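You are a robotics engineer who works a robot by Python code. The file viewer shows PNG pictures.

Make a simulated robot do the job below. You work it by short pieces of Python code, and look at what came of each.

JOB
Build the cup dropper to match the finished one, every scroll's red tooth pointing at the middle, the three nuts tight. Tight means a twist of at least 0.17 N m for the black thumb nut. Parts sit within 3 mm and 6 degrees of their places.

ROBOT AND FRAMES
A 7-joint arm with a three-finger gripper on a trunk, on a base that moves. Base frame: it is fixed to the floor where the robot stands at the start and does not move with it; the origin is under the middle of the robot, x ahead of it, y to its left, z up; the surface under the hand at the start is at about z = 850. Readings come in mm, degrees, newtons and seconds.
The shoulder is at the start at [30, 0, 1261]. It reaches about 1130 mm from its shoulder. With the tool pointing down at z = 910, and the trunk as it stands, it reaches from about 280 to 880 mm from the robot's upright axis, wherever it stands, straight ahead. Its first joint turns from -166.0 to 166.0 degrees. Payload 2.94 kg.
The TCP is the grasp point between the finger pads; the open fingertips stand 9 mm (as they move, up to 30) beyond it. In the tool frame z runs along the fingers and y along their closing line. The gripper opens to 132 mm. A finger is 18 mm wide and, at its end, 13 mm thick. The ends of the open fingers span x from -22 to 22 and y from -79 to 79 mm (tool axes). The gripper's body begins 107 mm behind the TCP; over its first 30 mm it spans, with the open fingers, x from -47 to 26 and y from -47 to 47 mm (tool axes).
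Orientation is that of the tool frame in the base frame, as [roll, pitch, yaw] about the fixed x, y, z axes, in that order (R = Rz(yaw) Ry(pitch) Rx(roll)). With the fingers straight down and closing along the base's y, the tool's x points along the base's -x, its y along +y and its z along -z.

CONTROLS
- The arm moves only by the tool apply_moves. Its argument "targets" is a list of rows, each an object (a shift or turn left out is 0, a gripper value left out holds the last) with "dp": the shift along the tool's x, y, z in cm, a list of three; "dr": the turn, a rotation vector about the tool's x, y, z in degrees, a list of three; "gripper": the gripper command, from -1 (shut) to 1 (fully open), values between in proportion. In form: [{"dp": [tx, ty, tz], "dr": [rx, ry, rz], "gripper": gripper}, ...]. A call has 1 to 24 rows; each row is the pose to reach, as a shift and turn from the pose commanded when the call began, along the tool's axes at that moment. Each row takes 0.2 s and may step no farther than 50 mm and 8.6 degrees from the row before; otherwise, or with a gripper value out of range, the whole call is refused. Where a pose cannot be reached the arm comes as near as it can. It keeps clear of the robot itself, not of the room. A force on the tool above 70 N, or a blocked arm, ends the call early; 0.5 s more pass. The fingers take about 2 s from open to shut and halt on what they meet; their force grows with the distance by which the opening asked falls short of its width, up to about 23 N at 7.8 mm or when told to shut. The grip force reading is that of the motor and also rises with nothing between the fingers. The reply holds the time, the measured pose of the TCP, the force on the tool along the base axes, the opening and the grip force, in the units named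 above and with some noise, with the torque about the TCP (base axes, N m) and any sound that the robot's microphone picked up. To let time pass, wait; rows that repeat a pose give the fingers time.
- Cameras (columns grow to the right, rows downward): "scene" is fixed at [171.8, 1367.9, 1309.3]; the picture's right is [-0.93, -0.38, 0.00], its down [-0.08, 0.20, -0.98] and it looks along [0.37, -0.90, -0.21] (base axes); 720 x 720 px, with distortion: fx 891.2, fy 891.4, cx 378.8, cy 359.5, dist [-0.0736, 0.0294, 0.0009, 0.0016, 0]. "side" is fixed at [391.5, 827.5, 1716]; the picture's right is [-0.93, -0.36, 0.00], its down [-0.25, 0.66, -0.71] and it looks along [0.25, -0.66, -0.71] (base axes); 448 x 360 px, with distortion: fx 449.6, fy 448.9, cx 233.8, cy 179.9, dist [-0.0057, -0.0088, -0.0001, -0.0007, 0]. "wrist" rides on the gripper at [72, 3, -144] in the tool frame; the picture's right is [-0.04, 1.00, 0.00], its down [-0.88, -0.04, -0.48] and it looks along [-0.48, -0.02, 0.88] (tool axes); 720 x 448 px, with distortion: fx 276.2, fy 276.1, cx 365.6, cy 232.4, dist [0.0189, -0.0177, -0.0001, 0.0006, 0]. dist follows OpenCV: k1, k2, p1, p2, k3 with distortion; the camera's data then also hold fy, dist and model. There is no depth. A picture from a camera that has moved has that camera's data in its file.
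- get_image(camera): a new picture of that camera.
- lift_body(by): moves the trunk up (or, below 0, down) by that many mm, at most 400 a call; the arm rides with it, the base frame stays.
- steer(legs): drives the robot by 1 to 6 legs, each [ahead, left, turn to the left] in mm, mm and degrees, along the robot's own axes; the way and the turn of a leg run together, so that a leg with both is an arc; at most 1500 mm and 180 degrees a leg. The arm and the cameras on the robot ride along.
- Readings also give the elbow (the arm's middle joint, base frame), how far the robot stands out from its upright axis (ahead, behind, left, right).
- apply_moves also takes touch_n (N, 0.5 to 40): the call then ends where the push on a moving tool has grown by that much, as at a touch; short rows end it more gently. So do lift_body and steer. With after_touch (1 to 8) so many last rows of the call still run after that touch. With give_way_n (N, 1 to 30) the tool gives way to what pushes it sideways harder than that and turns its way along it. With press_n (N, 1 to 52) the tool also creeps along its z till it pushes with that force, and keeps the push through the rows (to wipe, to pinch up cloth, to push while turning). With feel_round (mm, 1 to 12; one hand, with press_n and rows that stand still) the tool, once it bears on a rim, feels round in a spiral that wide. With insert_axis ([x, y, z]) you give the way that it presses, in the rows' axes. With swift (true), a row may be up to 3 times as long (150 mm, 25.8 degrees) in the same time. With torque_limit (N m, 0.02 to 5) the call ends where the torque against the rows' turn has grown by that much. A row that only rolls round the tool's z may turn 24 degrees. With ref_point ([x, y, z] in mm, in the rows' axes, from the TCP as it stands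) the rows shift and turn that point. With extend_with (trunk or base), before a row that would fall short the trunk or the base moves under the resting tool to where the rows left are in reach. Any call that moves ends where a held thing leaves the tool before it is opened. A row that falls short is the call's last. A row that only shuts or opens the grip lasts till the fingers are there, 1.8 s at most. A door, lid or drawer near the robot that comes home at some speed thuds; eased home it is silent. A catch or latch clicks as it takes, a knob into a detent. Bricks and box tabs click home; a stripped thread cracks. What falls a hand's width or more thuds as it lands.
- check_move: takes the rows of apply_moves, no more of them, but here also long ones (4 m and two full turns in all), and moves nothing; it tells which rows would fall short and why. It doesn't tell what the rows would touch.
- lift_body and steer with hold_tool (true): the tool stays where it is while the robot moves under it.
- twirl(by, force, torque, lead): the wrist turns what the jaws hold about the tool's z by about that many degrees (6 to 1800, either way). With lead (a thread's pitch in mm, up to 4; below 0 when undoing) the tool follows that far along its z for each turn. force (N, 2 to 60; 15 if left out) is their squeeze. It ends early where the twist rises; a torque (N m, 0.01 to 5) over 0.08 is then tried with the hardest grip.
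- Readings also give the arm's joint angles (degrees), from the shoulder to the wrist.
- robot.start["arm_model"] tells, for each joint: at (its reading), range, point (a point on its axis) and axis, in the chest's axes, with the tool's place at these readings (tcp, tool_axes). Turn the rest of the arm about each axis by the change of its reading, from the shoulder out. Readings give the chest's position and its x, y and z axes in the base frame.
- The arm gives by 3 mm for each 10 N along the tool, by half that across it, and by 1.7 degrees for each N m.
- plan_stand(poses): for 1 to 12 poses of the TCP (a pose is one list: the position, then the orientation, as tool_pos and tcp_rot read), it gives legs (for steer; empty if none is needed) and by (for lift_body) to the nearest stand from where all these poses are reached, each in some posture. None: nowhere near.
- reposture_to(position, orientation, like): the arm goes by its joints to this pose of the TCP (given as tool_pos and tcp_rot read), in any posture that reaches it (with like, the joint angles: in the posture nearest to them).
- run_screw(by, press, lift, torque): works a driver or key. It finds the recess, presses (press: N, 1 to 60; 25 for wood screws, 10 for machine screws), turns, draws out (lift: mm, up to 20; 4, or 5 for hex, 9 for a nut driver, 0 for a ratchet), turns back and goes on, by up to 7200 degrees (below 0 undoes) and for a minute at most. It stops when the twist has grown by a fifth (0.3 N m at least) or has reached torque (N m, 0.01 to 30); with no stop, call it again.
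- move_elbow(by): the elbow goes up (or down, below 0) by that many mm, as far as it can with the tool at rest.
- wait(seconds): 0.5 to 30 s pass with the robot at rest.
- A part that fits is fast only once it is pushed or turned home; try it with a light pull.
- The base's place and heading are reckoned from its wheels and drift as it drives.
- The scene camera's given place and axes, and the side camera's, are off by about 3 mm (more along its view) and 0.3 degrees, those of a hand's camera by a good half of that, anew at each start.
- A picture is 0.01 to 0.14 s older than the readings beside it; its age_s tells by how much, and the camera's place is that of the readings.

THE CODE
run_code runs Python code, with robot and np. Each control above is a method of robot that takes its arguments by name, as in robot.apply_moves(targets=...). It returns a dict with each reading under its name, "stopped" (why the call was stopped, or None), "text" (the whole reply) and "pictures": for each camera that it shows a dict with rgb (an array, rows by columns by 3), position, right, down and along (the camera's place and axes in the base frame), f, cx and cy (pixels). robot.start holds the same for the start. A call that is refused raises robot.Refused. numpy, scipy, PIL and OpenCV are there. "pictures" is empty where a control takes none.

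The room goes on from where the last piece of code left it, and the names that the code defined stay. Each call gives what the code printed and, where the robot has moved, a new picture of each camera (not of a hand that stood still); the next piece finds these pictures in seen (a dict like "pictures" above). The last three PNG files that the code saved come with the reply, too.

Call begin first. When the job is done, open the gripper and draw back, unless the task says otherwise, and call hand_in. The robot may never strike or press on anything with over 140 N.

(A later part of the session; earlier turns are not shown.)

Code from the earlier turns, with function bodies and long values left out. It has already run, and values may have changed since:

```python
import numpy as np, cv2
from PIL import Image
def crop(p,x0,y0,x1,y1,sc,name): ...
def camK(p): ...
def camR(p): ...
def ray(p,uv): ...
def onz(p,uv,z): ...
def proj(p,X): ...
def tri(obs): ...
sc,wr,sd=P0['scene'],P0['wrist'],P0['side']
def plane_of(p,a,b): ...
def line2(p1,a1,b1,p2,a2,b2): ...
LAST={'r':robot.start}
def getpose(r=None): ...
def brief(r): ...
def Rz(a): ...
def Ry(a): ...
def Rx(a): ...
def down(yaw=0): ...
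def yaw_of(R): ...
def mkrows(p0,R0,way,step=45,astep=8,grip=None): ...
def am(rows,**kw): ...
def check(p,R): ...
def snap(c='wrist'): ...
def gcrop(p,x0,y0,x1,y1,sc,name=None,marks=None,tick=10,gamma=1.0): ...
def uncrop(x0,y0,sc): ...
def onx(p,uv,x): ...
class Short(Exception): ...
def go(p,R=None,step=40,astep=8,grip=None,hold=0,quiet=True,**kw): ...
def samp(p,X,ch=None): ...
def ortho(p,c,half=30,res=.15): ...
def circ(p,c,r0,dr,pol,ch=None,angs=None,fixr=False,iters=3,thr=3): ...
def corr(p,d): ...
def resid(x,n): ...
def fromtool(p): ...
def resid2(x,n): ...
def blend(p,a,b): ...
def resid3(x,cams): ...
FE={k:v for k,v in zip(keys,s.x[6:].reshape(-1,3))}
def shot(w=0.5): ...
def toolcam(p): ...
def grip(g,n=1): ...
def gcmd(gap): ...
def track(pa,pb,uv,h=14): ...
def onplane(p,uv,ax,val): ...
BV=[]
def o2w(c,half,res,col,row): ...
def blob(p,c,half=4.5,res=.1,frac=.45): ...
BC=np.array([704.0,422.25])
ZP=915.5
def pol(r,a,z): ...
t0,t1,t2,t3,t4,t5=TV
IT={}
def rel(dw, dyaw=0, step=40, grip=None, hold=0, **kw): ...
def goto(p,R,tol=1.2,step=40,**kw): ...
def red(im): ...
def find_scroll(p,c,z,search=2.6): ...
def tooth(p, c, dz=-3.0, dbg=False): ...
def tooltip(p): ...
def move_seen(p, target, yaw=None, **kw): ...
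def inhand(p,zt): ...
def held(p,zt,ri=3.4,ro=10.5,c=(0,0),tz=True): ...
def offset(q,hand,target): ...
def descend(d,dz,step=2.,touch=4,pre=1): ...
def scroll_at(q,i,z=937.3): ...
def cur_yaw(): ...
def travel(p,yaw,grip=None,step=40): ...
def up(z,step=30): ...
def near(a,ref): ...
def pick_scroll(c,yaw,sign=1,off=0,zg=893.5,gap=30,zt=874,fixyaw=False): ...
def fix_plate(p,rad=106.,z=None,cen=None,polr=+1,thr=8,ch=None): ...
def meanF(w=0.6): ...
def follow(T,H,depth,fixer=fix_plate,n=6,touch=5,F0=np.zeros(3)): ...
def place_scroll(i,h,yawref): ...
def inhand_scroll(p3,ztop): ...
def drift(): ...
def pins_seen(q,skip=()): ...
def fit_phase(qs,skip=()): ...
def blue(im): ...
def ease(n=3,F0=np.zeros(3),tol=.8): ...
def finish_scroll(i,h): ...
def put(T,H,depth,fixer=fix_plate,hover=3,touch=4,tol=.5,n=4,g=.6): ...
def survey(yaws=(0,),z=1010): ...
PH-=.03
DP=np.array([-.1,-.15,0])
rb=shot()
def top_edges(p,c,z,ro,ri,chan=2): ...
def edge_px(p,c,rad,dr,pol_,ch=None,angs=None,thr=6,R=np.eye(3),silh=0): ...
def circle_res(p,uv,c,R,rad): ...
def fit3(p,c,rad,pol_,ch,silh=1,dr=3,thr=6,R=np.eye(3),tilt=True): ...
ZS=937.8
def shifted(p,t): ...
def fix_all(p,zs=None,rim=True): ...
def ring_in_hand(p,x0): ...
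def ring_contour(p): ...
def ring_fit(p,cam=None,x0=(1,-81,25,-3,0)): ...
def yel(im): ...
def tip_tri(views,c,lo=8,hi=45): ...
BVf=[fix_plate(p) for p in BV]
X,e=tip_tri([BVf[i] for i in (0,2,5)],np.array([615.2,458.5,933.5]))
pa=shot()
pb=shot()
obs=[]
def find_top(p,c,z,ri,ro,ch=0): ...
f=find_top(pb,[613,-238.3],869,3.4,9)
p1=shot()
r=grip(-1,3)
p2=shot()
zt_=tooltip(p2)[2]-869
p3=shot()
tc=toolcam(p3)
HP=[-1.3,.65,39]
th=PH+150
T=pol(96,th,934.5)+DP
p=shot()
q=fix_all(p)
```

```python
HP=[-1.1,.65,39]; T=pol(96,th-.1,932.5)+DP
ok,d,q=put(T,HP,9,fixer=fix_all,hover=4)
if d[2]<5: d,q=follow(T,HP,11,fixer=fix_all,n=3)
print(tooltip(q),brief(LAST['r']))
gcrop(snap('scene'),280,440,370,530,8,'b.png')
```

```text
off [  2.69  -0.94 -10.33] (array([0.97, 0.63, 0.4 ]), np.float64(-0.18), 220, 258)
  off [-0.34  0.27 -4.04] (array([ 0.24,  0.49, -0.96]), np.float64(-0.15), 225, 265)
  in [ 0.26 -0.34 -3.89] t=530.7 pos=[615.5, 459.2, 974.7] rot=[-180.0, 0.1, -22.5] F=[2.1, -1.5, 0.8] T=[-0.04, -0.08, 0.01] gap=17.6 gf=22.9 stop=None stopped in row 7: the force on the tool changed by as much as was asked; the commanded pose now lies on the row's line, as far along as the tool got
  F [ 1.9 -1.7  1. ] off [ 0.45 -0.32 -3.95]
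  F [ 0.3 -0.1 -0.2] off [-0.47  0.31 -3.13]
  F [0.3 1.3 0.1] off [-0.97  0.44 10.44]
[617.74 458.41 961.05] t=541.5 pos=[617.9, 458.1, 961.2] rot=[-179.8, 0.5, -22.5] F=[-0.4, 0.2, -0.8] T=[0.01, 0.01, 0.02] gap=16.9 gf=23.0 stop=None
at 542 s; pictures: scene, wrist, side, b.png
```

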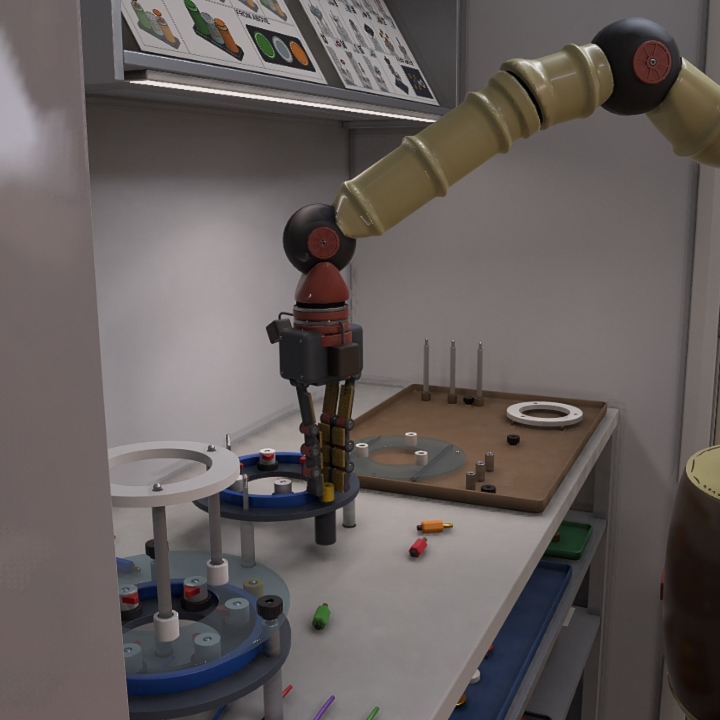

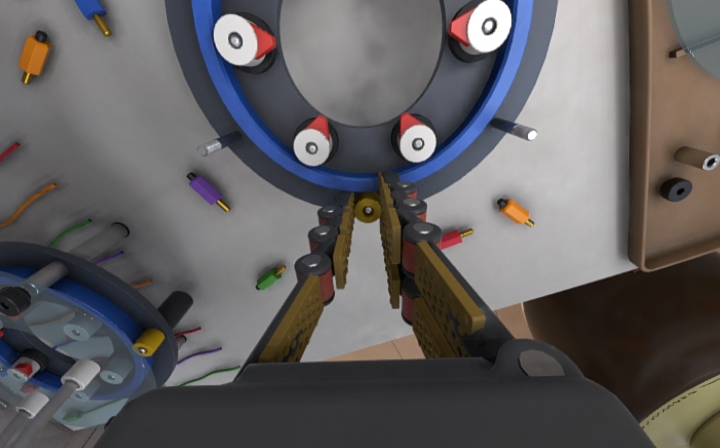

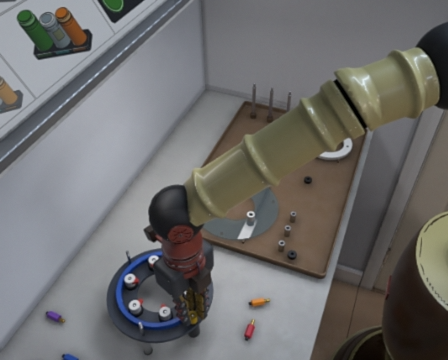

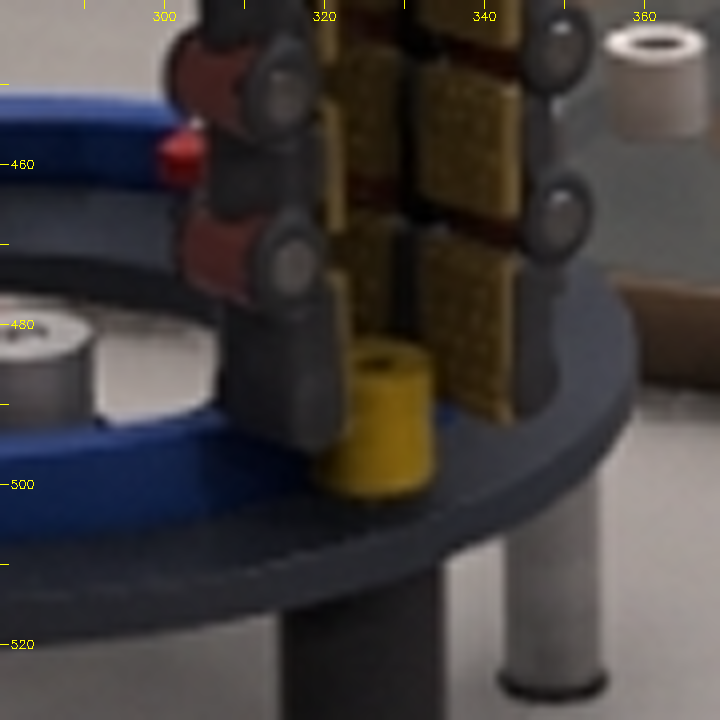

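```python
r=descend([-.2,.1],6,step=.5,touch=3,pre=0); print(brief(r))
grip(gcmd(26),3); rel([0,0,35],step=10)
p=shot(); q=fix_all(p); print(q['fit'])
for z in (931.5,933.5,935.5):
    c=pol(96,th,z)+DP; f=find_top(q,c,z,3.4,9); print(z,f[1]-c,f[2:])
gcrop(snap('scene'),280,440,370,530,8,'b.png',marks=[proj(sc,pol(96,th,z)) for z in (915.5,)])
gcrop(q,320,150,420,230,8,'a.png')
```

```text
t=543.1 pos=[617.5, 458.5, 961.2] rot=[-179.9, 0.5, -22.5] F=[0.2, -1.6, 0.0] T=[-0.06, 0.03, -0.01] gap=16.9 gf=23.0 stop=stopped in row 5: the force on the tool changed by as much as was asked; the commanded pose now lies on the row's line, as far along as the tool got
(array([ 0.31, -0.34,  0.  ]), np.float64(-0.14), 236, 275)
931.5 [ 0.23 -0.06  0.  ] (np.float64(4.35), np.float64(9.23), 0.93, 0.62)
933.5 [ 0.9  -0.36  0.  ] (np.float64(4.31), np.float64(9.14), 0.93, 0.62)
935.5 [ 1.58 -0.65  0.  ] (np.float64(4.26), np.float64(9.05), 0.93, 0.62)
at 546 s; pictures: scene, wrist, side, b.png, a.png
```

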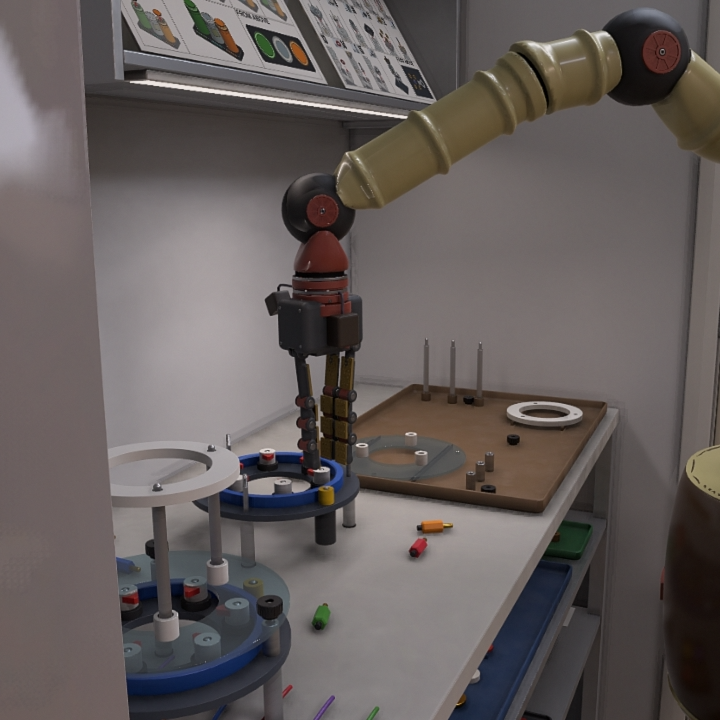

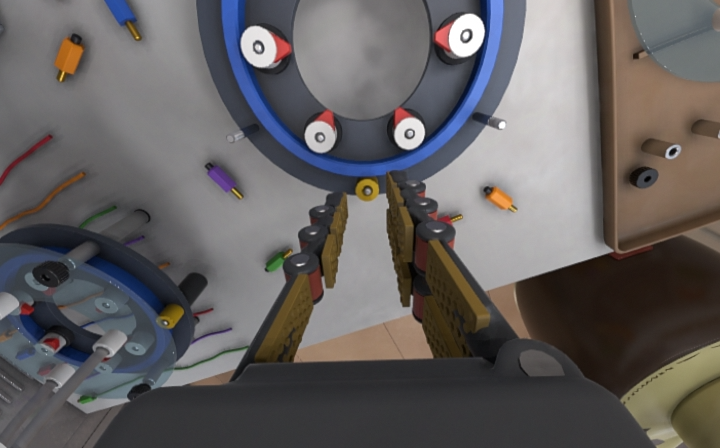

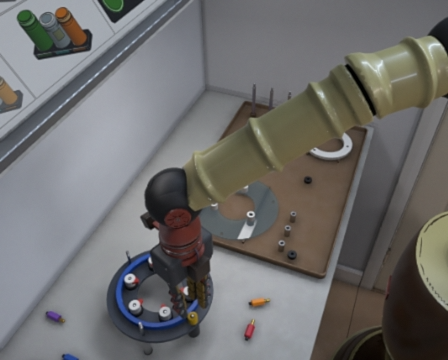

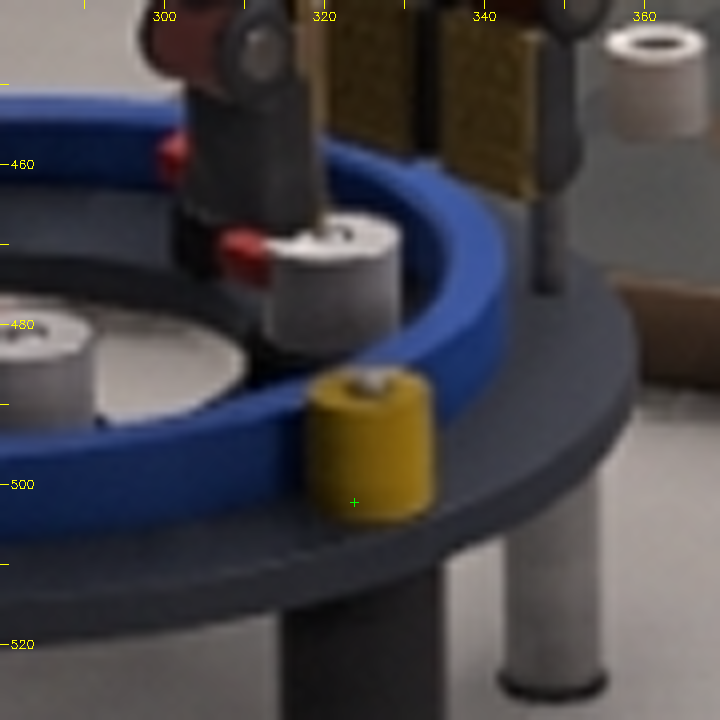

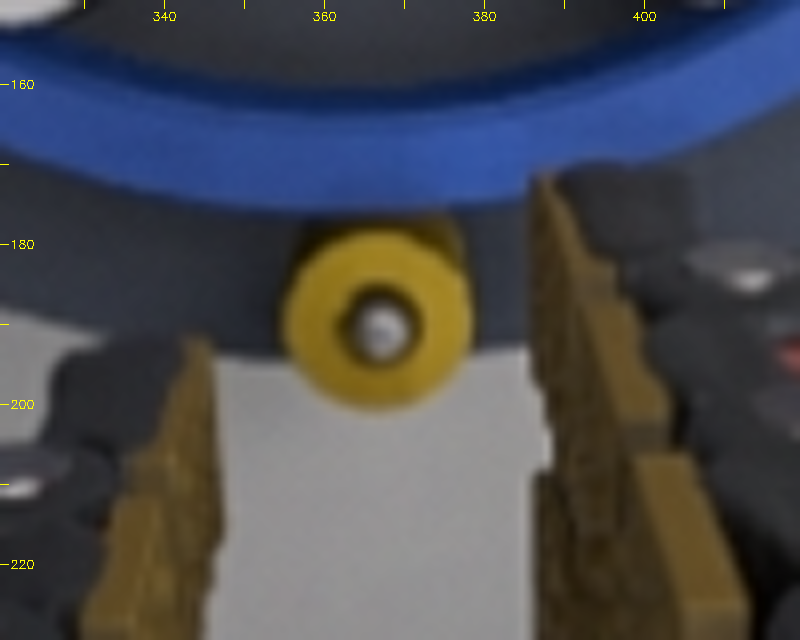

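```python
ims=[]
for k in range(3):
    a=7.87+90+120*k
    for z in (955,958,961):
        pass
def stud_marks(q,ph):
    return [proj(q,pol(96,ph+90+120*k,z)) for k in range(3) for z in (ZP,950,955,960)]
Image.fromarray(np.hstack([gcrop(BVf[i],uv[0]-25,uv[1]-25,uv[0]+25,uv[1]+25,9,marks=stud_marks(BVf[i],7.87)) for i,k in ((0,2),(2,0),(4,1)) for uv in [proj(BVf[i],pol(96,7.87+90+120*k,950))]])).save('b.png')
def pick_round(c,ztop,ri,ro,depth,yaw=0,gap=None,ch=2,lift=35,ext=31.0,zhover=None):
    gap=gap or 2*ro+10
    zh=zhover or ztop+ext+10
    travel([c[0],c[1],max(zh+20,960)],yaw,grip=gcmd(gap)); goto([c[0],c[1],zh],down(yaw))
    p=shot(); f=find_top(p,c,ztop,ri,ro,ch); print(f,tooltip(p)); assert max(f[4],f[5])>.6
    c2=f[1] if f[5]>.7 else f[0]
    r=move_seen(p,[c2[0],c2[1],ztop+ext-depth],step=4,touch_n=5); print(brief(r)); assert not r['stopped']
    r=grip(-1,3); p2=shot(); zt_=tooltip(p2)[2]-ztop; print(brief(LAST['r']),zt_)
    rel([0,0,lift],step=10); p3=shot()
    f=find_top(toolcam(p3),[0,.8],zt_,ri,ro,ch); print('in hand',f)
    return zt_,f,p3
up(1015); travel([510,98,1000],0)
zt_,f,p3=pick_round(FE['sp1'],878.5,4.1,6.8,10.5)
gcrop(p3,325,160,410,250,8,'a.png',gamma=.7)
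```

```text
(array([509.68,  97.03, 878.5 ]), array([509.71,  97.04, 878.5 ]), np.float64(4.11), np.float64(6.79), 0.96, 1.0) [509.44  97.19 919.61]
t=557.2 pos=[510.6, 97.3, 899.5] rot=[179.9, 0.2, 179.9] F=[0.1, -0.7, 0.6] T=[-0.02, -0.03, -0.03] gap=23.3 gf=0.1 stop=None
t=559.1 pos=[510.2, 97.3, 898.9] rot=[179.9, 0.2, 179.9] F=[0.4, 0.0, -0.2] T=[0.0, 0.01, -0.03] gap=12.3 gf=22.7 stop=None 20.281519072104857
in hand (array([ 0.78,  0.9 , 20.28]), array([ 0.81,  0.84, 20.28]), np.float64(4.16), np.float64(6.66), 1.0, 0.93)
at 561 s; pictures: scene, wrist, side, b.png, a.png
```

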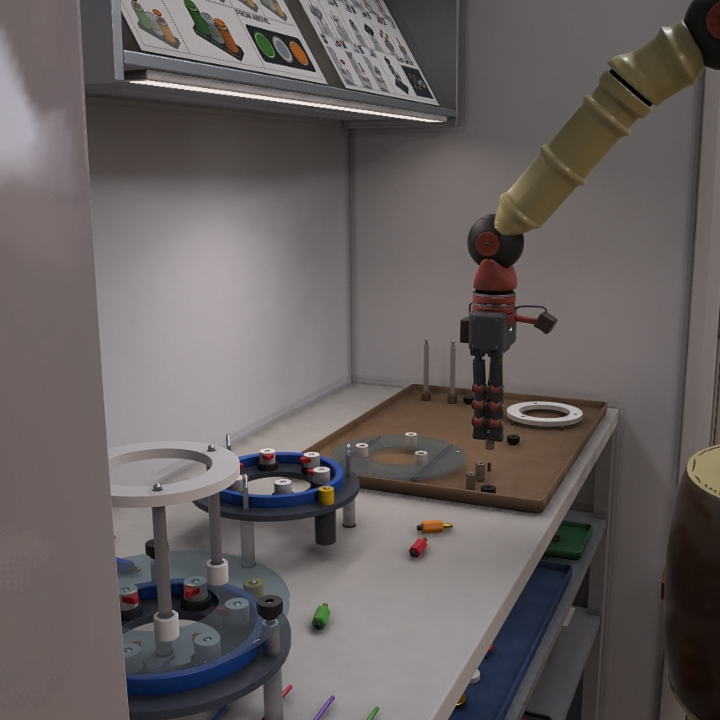

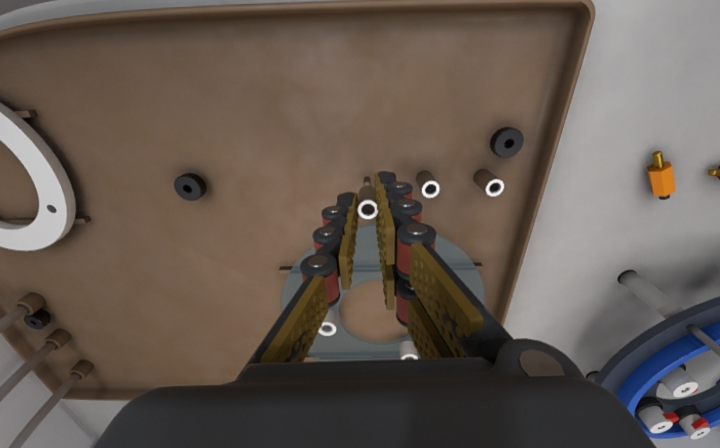

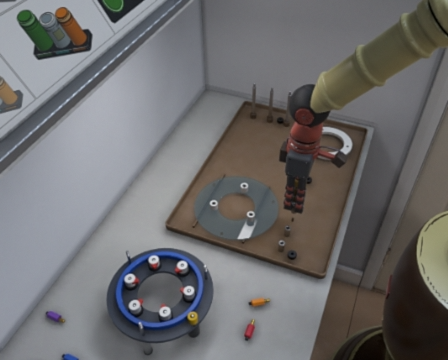

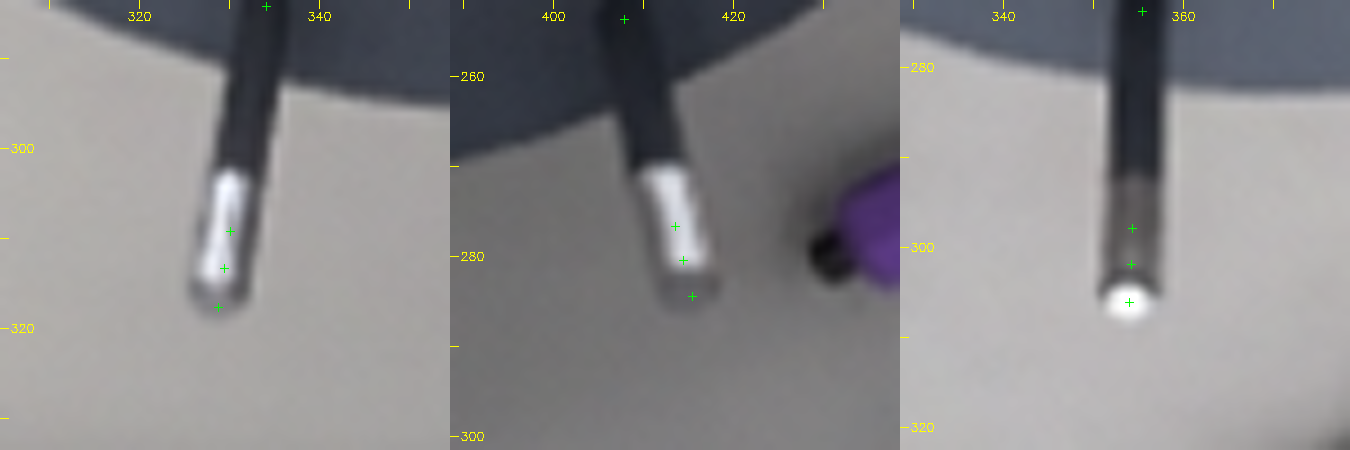

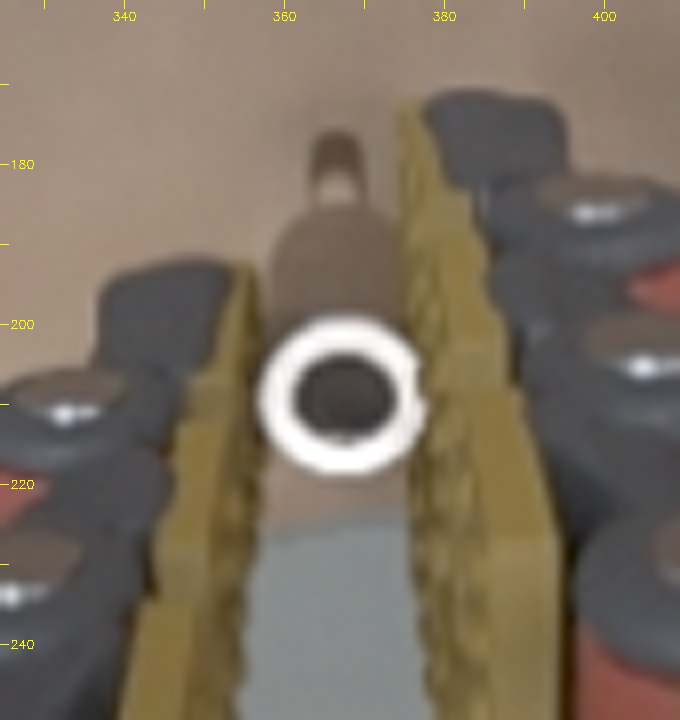

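```python
def bottom_in_hand(p3,zb,ro,pol_=+1,ch=0):
    return circ(toolcam(p3),[0,.8,zb],ro,2,pol_,ch=ch,angs=np.arange(-50,51,4),fixr=True,thr=2)
print(bottom_in_hand(p3,47,6.75))
def place_spacer(k,H,yaw):
    th=PH+90+120*k; T=pol(96,th,959.5)+DP
    up(1025); travel([T[0],T[1],1025],yaw)
    goto([T[0],T[1],959.5+H[2]+8],down(yaw))
    ok,d,q=put(T,H,9,fixer=fix_all,hover=3)
    if d[2]<5: d,q=follow(T,H,12,fixer=fix_all,n=4)
    if d[2]<5: raise Short('not on')
    for it in range(4):
        F=meanF(); c=np.clip(F[:2]*.2,-.5,.5); left=44-d[2]
        r=descend(c,min(left+3,34),step=max(1,min(left+3,34)/21),touch=4,pre=0)
        p=shot(); q=fix_all(p); d=offset(q,H,T); print('  down',d,brief(LAST['r']),bool(r['stopped']))
        if d[2]>41: break
    return d,q
HS=[.3,.85,47]
d,q=place_spacer(2,HS,-22.5)
```

```text
(array([ 1.4 ,  0.94, 47.  ]), 6.75, 0.038791857474600455, 0.9230769230769231)
  off [ 0.26 -2.59 -7.11] (array([-0.02,  0.95,  0.31]), np.float64(0.17), 262, 280)
  off [-0.1  -0.18 -3.13] (array([0.6 , 0.06, 0.27]), np.float64(0.16), 271, 281)
  in [-0.43  0.3   8.91] t=574.8 pos=[793.2, 384.1, 997.5] rot=[179.5, -0.1, 157.4] F=[0.6, 2.2, 0.2] T=[0.06, -0.03, 0.0] gap=12.3 gf=23.1 stop=None stopped in row 15: the force on the tool changed by as much as was asked; the commanded pose now lies on the row's line, as far along as the tool got
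  down [-0.06 -0.22 33.  ] t=580.1 pos=[792.7, 384.3, 973.0] rot=[179.4, 0.1, 157.4] F=[3.7, 4.3, -0.8] T=[0.12, -0.08, 0.0] gap=12.3 gf=22.8 stop=None True
  down [-0.49 -0.22 42.94] t=584.7 pos=[791.9, 382.6, 964.6] rot=[179.5, 0.1, 157.5] F=[1.5, 2.5, -0.1] T=[0.03, 0.0, -0.02] gap=12.3 gf=22.6 stop=None True
at 585 s; pictures: scene, wrist, side
```

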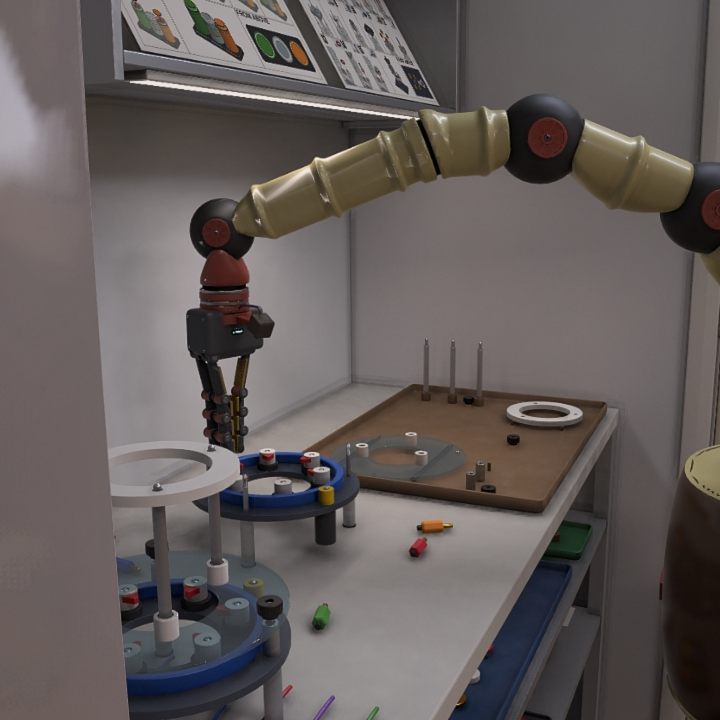

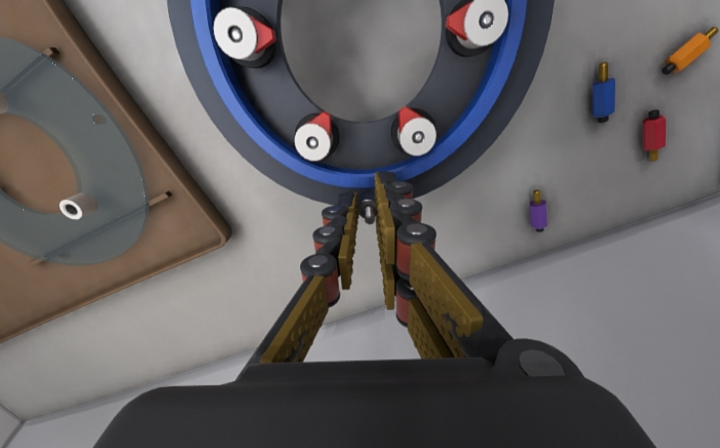

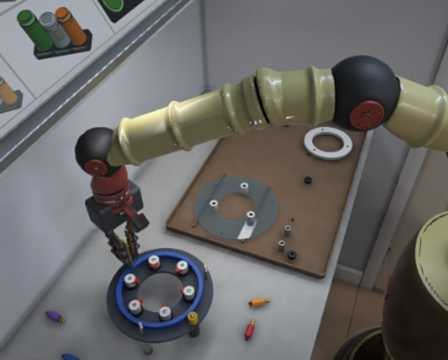

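```python
def release_up(gap,dz=40):
    ease(2,tol=1.2); grip(gcmd(gap),3); rel([0,0,dz],step=10)
    p=shot(); q=fix_all(p); print('released',q['fit']); return q
q=release_up(22); qa=q
def do_spacer(key,k,yaw):
    up(1025); travel([FE[key][0],FE[key][1],1000],0)
    zt_,f,p3=pick_round(FE[key],877.5,4.1,6.8,10)
    zb=zt_+25.5; b=bottom_in_hand(p3,zb,6.75); print(b)
    H=[np.clip((f[1][0]+b[0][0])/2,-1,1)*.7,.87,zb]
    d,q=place_spacer(k,H,yaw)
    if d[2]>38: return release_up(22)
    raise Short('spacer not down')
def descend(d,dz,step=2.,touch=4,pre=1):
    p0,R0=getpose()
    a=p0+np.array([d[0],d[1],0]); rows=mkrows(p0,R0,[(a,R0)],step)
    rows=rows+[rows[-1]]*pre+mkrows(p0,R0,[(a,R0),(a+[0,0,-dz],R0)],step)[len(rows):]
    return am(rows[:24],touch_n=touch)
qb=do_spacer('sp2',0,97.5)
Image.fromarray(np.hstack([gcrop(q,320,150,420,230,6) for q in (qa,qb)])).save('a.png')
```

```text
eased [ 0.9  0.8 -0.4]
released (array([0.01, 0.61, 0.21]), np.float64(0.1), 248, 276)
(array([510.72, 146.54, 877.5 ]), array([510.67, 146.53, 877.5 ]), np.float64(4.16), np.float64(6.81), 1.0, 1.0) [510.27 146.02 919.02]
t=598.5 pos=[511.4, 145.2, 897.1] rot=[180.0, -0.1, -180.0] F=[-0.2, -0.4, -0.5] T=[-0.04, -0.02, 0.02] gap=24.1 gf=0.1 stop=None
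t=600.4 pos=[511.4, 145.5, 897.6] rot=[179.9, 0.5, -180.0] F=[-0.2, 0.4, 0.4] T=[0.02, 0.01, 0.03] gap=12.4 gf=23.3 stop=None 20.46534846306986
in hand (array([-0.81,  1.11, 20.47]), array([-0.74,  0.96, 20.47]), np.float64(4.22), np.float64(6.68), 1.0, 0.94)
(array([ 0.4 ,  0.66, 45.97]), 6.75, 0.06455958079140922, 1.0)
  off [ 0.62  0.6  -7.91] (array([-0.15, -0.01,  0.62]), np.float64(-0.07), 251, 278)
  off [ 0.49 -0.13 -2.93] (array([-0.15,  0.89,  0.08]), np.float64(-0.07), 249, 276)
  in [ 0.45 -0.19  8.81] t=614.3 pos=[691.8, 518.0, 996.8] rot=[179.9, 0.1, -82.6] F=[-1.1, -0.3, -0.1] T=[0.01, 0.02, -0.02] gap=12.4 gf=23.2 stop=None None
  down [ 0.37  0.64 42.61] t=620.1 pos=[692.0, 516.4, 963.1] rot=[179.9, 0.1, -82.6] F=[0.2, 0.7, -0.1] T=[-0.02, -0.01, 0.04] gap=12.4 gf=22.7 stop=None False
  eased [0.5 0.6 0.7]
released (array([ 0.34, -0.03,  0.27]), np.float64(-0.11), 256, 276)
at 624 s; pictures: scene, wrist, side, a.png
```

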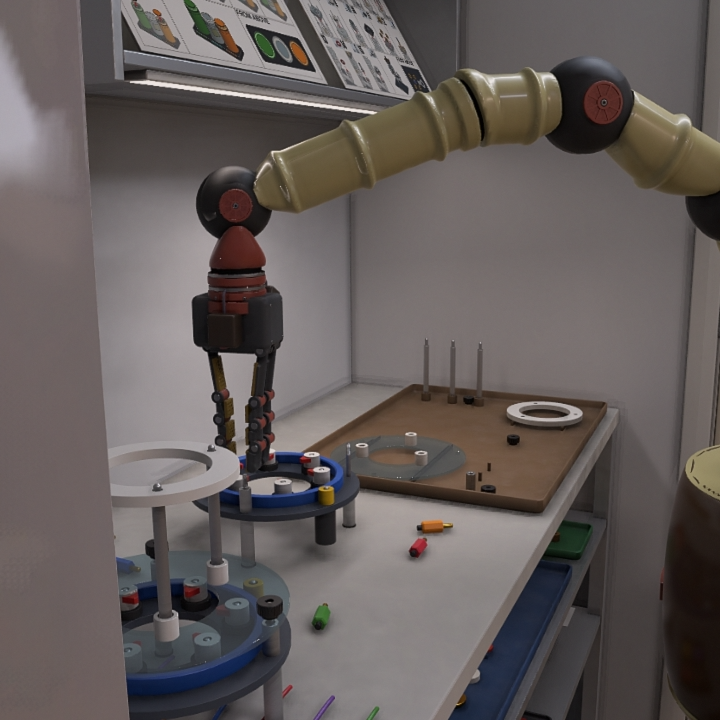

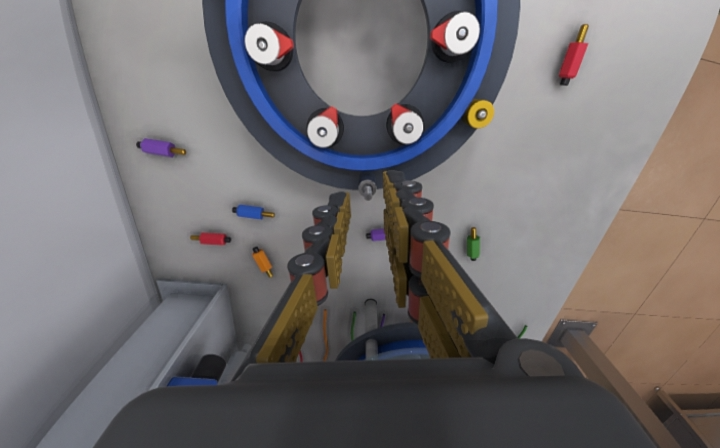

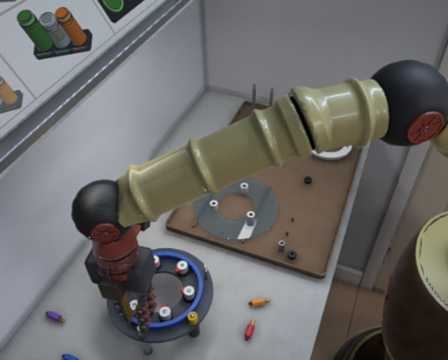

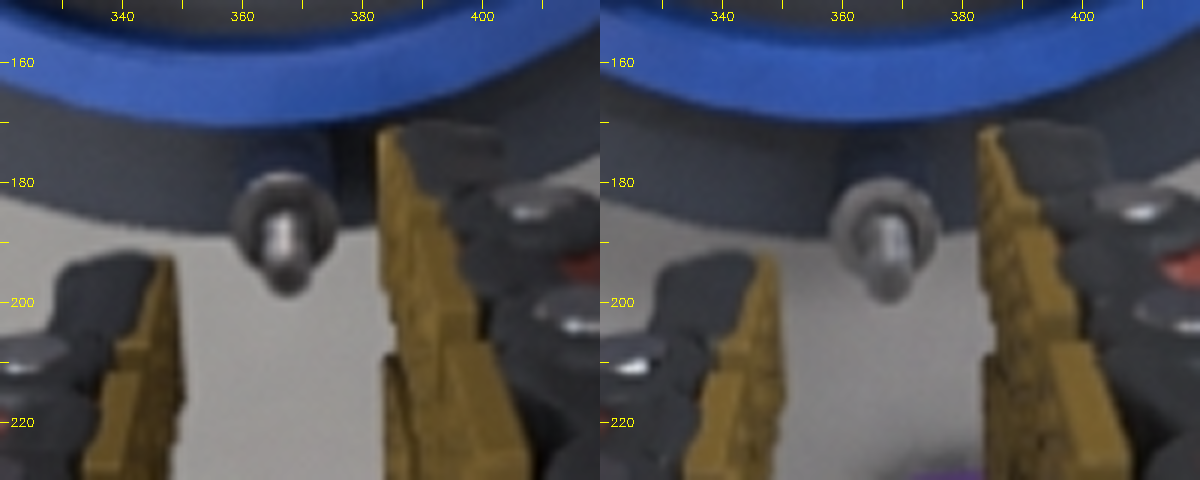

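```python
qc=do_spacer('sp3',1,-128)
up(1015)
def teeth(q): return np.array([float(np.nanmedian(scroll_at(q,i,937.8)[3])) for i in range(6)])
def survey(yaws=(0,),z=1010,r=35):
    qs=[]
    for y in yaws:
        c=np.r_[BC,z]+Rz(y)@np.array([r,0,0])
        travel(c,y,grip=1); p=shot(); q=fix_all(p); qs.append(q)
        print('yaw',y,q['fit'],teeth(q).round(1))
    print('mean',np.mean([teeth(q) for q in qs],0).round(1))
    return qs
qs=survey((-112,8,128))
Image.fromarray(ortho(qs[1],[BC[0],BC[1],937],115,.23)).save('a.png')
gcrop(snap('scene'),190,420,370,550,6,'b.png')
```

```text
(array([512.31, 193.99, 877.5 ]), array([512.24, 193.96, 877.5 ]), np.float64(4.19), np.float64(6.82), 0.99, 1.0) [511.37 193.42 919.43]
t=632.5 pos=[512.5, 194.2, 898.8] rot=[179.9, 0.0, -179.9] F=[0.8, 0.4, -0.6] T=[-0.01, 0.03, -0.03] gap=23.9 gf=0.1 stop=None
t=634.4 pos=[512.0, 193.8, 897.3] rot=[179.9, -0.1, -179.9] F=[0.5, 0.0, -0.9] T=[-0.01, 0.04, 0.03] gap=12.5 gf=22.9 stop=None 19.687032646173066
in hand (array([ 0.08,  0.96, 19.69]), array([ 0.18,  0.88, 19.69]), np.float64(4.22), np.float64(6.71), 1.0, 0.94)
(array([ 1.11,  0.78, 45.19]), 6.75, 0.060950488795407765, 0.9230769230769231)
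  off [-0.5   0.76 -8.26] (array([-0.31,  0.1 ,  0.25]), np.float64(-0.03), 248, 262)
  off [-0.48  0.61 -3.55] (array([-0.04,  0.4 ,  0.83]), np.float64(-0.01), 242, 260)
  off [ 0.25  0.28 -2.53] (array([0.6 , 0.24, 0.04]), np.float64(-0.06), 244, 258)
  in [ 0.18 -0.1   8.54] t=648.9 pos=[626.8, 364.7, 996.6] rot=[179.8, 0.3, 52.0] F=[0.3, 0.2, 0.0] T=[-0.02, -0.02, 0.07] gap=12.5 gf=22.4 stop=None None
  down [-0.18  0.09 42.82] t=655.1 pos=[627.2, 363.4, 961.8] rot=[179.8, 0.3, 52.0] F=[0.0, -1.1, -1.1] T=[-0.04, -0.01, -0.01] gap=12.5 gf=23.3 stop=None False
  eased [ 0.7 -0.9 -0.3]
released (array([-0.51,  0.56, -0.62]), np.float64(-0.05), 241, 257)
yaw -112 (array([0.11, 0.23, 0.79]), np.float64(-0.02), 356, 410) [-0.4 -2.5  3.8 -2.  -2.3 -3.5]
yaw 8 (array([-0.08,  0.95,  0.67]), np.float64(-0.02), 378, 412) [ 0.2 -3.5  3.  -2.8 -1.8 -1.3]
yaw 128 (array([ 0.6 , -0.2 , -0.22]), np.float64(0.05), 372, 410) [ 1.3 -0.7  3.5 -3.9 -2.4 -3.2]
mean [ 0.4 -2.2  3.4 -2.9 -2.2 -2.7]
at 671 s; pictures: scene, wrist, side, a.png, b.png
```

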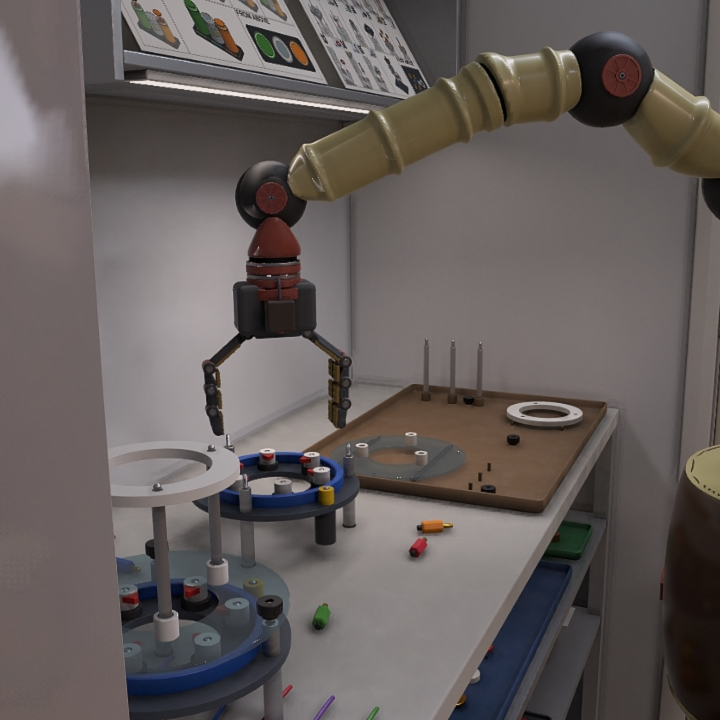

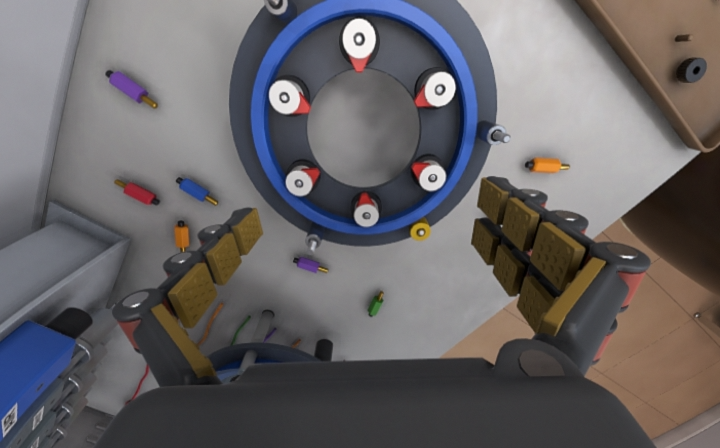

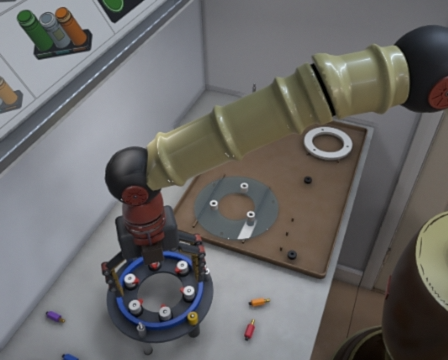

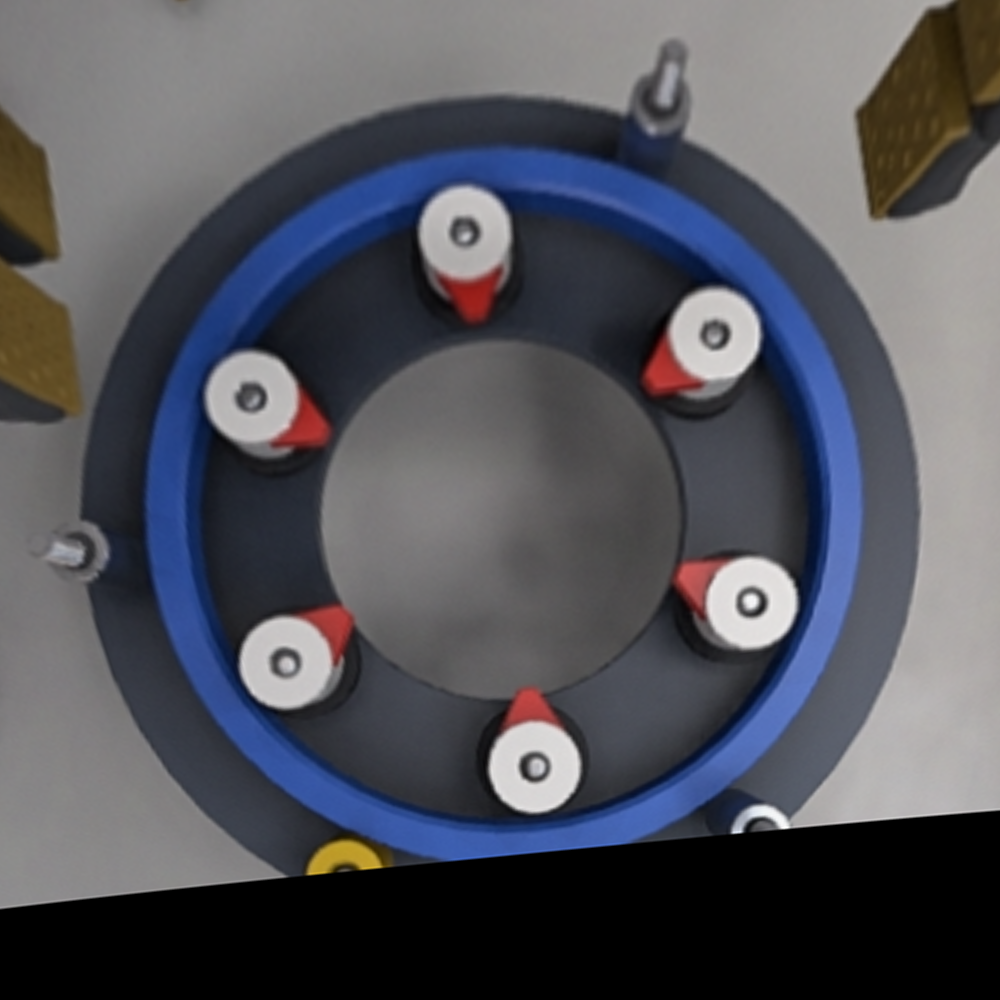

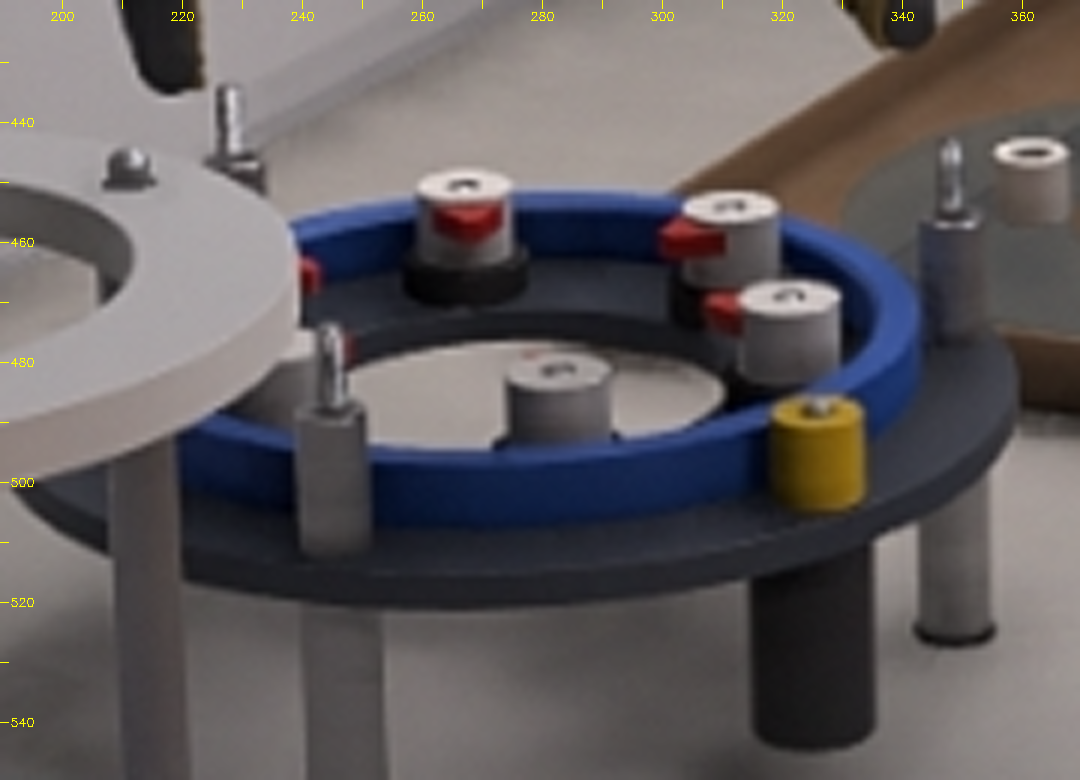

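```python
def trim(i,yaw,err0):
    T=pol(62,PH+60*i,ZS)+DP
    travel([T[0],T[1],1005],yaw,grip=gcmd(29)); goto([T[0],T[1],977],down(yaw))
    H=[0,.5,24]
    p=shot(); q=fix_all(p); d=offset(q,H,T); e0=np.nanmedian(scroll_at(q,i,ZS)[3])
    rel([d[0]*.8,d[1]*.8,d[2]+7],step=4)
    p=shot(); q=fix_all(p); d=offset(q,H,T)
    r=descend(d*.6,-d[2],step=2,touch=4); 
    p=shot(); q=fix_all(p); d=offset(q,H,T); print(' at',d,r['stopped'])
    grip(gcmd(17),4); 
    p=shot(); q=fix_all(p); e1=np.nanmedian(scroll_at(q,i,ZS)[3]); print(' gripped',round(e0,1),round(e1,1),brief(LAST['r']))
    e=err0+(e1-e0)
    rel([0,0,0],dyaw=-e,hold=1); ease(3,tol=.9)
    p=shot(); q=fix_all(p); e2=np.nanmedian(scroll_at(q,i,ZS)[3])
    grip(gcmd(29),3); rel([0,0,18],step=6)
    p=shot(); q=fix_all(p); e3=np.nanmedian(scroll_at(q,i,ZS)[3]); print(' turned',round(-e,1),round(e2,1),'free',round(e3,1),teeth(q).round(1))
    up(1005)
trim(2,127.5,3.4)
```

```text
at [ 0.27  1.02 -0.29] None
 gripped 2.2 3.5 t=681.9 pos=[666.3, 470.9, 961.7] rot=[-179.7, -0.1, -52.5] F=[2.3, 0.0, 0.0] T=[0.0, -0.04, 0.01] gap=19.6 gf=6.0 stop=None
  eased [ 0.6 -1.6  3.4]
 turned -4.6 0.1 free 0.2 [  1.1  -2.    0.2  -3.7  -2.4 125.3]
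at 691 s; pictures: scene, wrist, side
```

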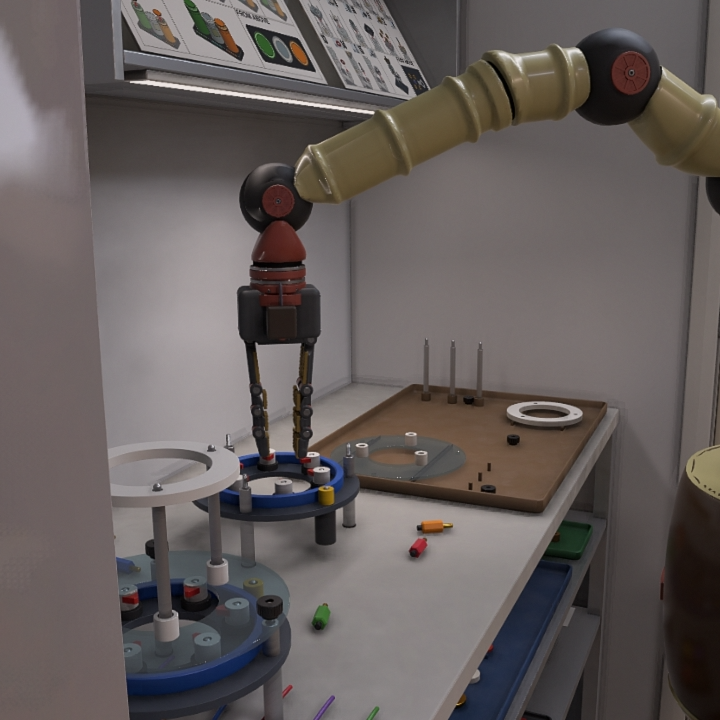

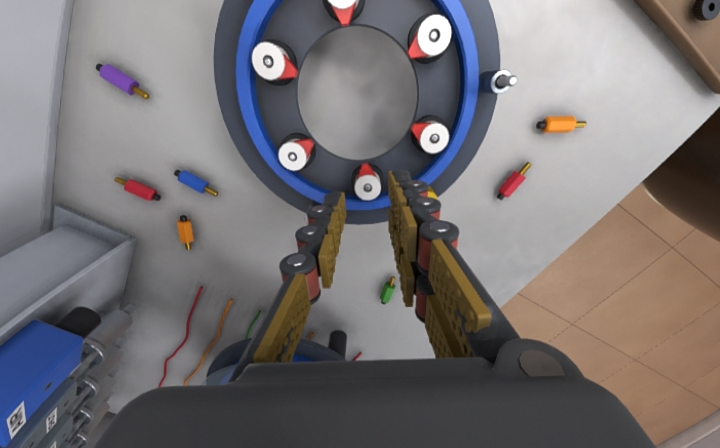

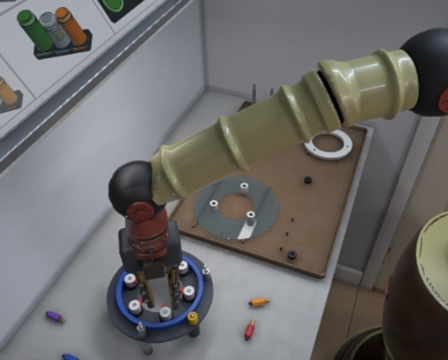

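```python
trim(3,183,-3.0)
trim(1,67.5,-2.2)
trim(5,-52.5,-2.5)
trim(4,-112.5,-2.2)
qs=survey((-112,8,128))
Image.fromarray(ortho(qs[1],[BC[0],BC[1],937],115,.23)).save('a.png')
for q in qs: x=fit3(q,np.r_[BC,ZP+12],86,-1,blue); print(x[0]-np.r_[BC,ZP,0,0],x[1:])
```

```text
at [ 0.24 -1.27 -1.03] None
 gripped -3.8 -1.2 t=699.5 pos=[641.6, 414.6, 960.7] rot=[179.8, 0.3, 2.8] F=[-1.0, -2.7, -0.3] T=[-0.06, 0.01, -0.05] gap=20.0 gf=6.5 stop=None
  eased [0.5 0.2 0.7]
 turned 0.4 -1.2 free -2.8 [74.5 -2.   0.1 -2.8 -3.  -2.8]
 at [ 0.05  0.31 -0.05] None
 gripped -2.4 -4.4 t=718.5 pos=[727.8, 479.2, 962.0] rot=[179.9, 0.1, -112.5] F=[1.3, -0.3, 0.3] T=[-0.01, -0.01, 0.0] gap=19.5 gf=4.2 stop=None
  eased [-0.4 -0.6  0.4]
 turned 4.2 0.2 free -1.2 [  0.8  -1.2  -0.3  -2.  -87.   -2.3]
 at [ 0.04 -0.32 -0.54] None
 gripped -1.2 -2.2 t=735.6 pos=[740.9, 373.7, 962.1] rot=[-179.8, 0.1, 127.5] F=[-0.7, 0.2, 0.8] T=[0.04, 0.0, -0.01] gap=19.7 gf=4.9 stop=None
  eased [0.8 1.2 2.4]
 turned 3.5 1.5 free 0.5 [  -0.3   -2.8 -104.7   -1.8   -1.7    0.5]
 at [-0.32  0.07  0.02] None
 gripped -1.5 -1.3 t=756.3 pos=[680.2, 364.6, 961.7] rot=[180.0, 0.2, 67.8] F=[0.6, 1.3, 2.6] T=[0.07, -0.01, 0.0] gap=19.5 gf=6.9 stop=None
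  eased [ 0.1  0.7 -0.4]
 turned 2.0 -0.5 free -1.0 [ -0.5 -95.    0.2  -1.3  -1.   -0.4]
yaw -112 (array([0.62, 0.23, 0.45]), np.float64(0.59), 354, 413) [-0.3 -1.5  0.5 -0.4 -1.5 -0.4]
yaw 8 (array([ 1.18,  0.22, -0.27]), np.float64(0.4), 312, 413) [-0.  -2.8 -0.2 -1.8 -1.   1.5]
yaw 128 (array([-0.62, -0.78,  0.59]), np.float64(0.52), 335, 409) [ 1.5 -0.3  0.2 -2.9 -2.  -0. ]
mean [ 0.4 -1.5  0.2 -1.7 -1.5  0.3]
[-0.66 -0.91 12.44  0.38  0.03] (163, 0.050320340795238394)
[-0.27 -0.37 12.34 -0.3   0.18] (159, 0.050224288752716006)
[-0.85 -0.49 12.57 -0.08 -0.3 ] (159, 0.05090271150729109)
at 777 s; pictures: scene, wrist, side, a.png
```

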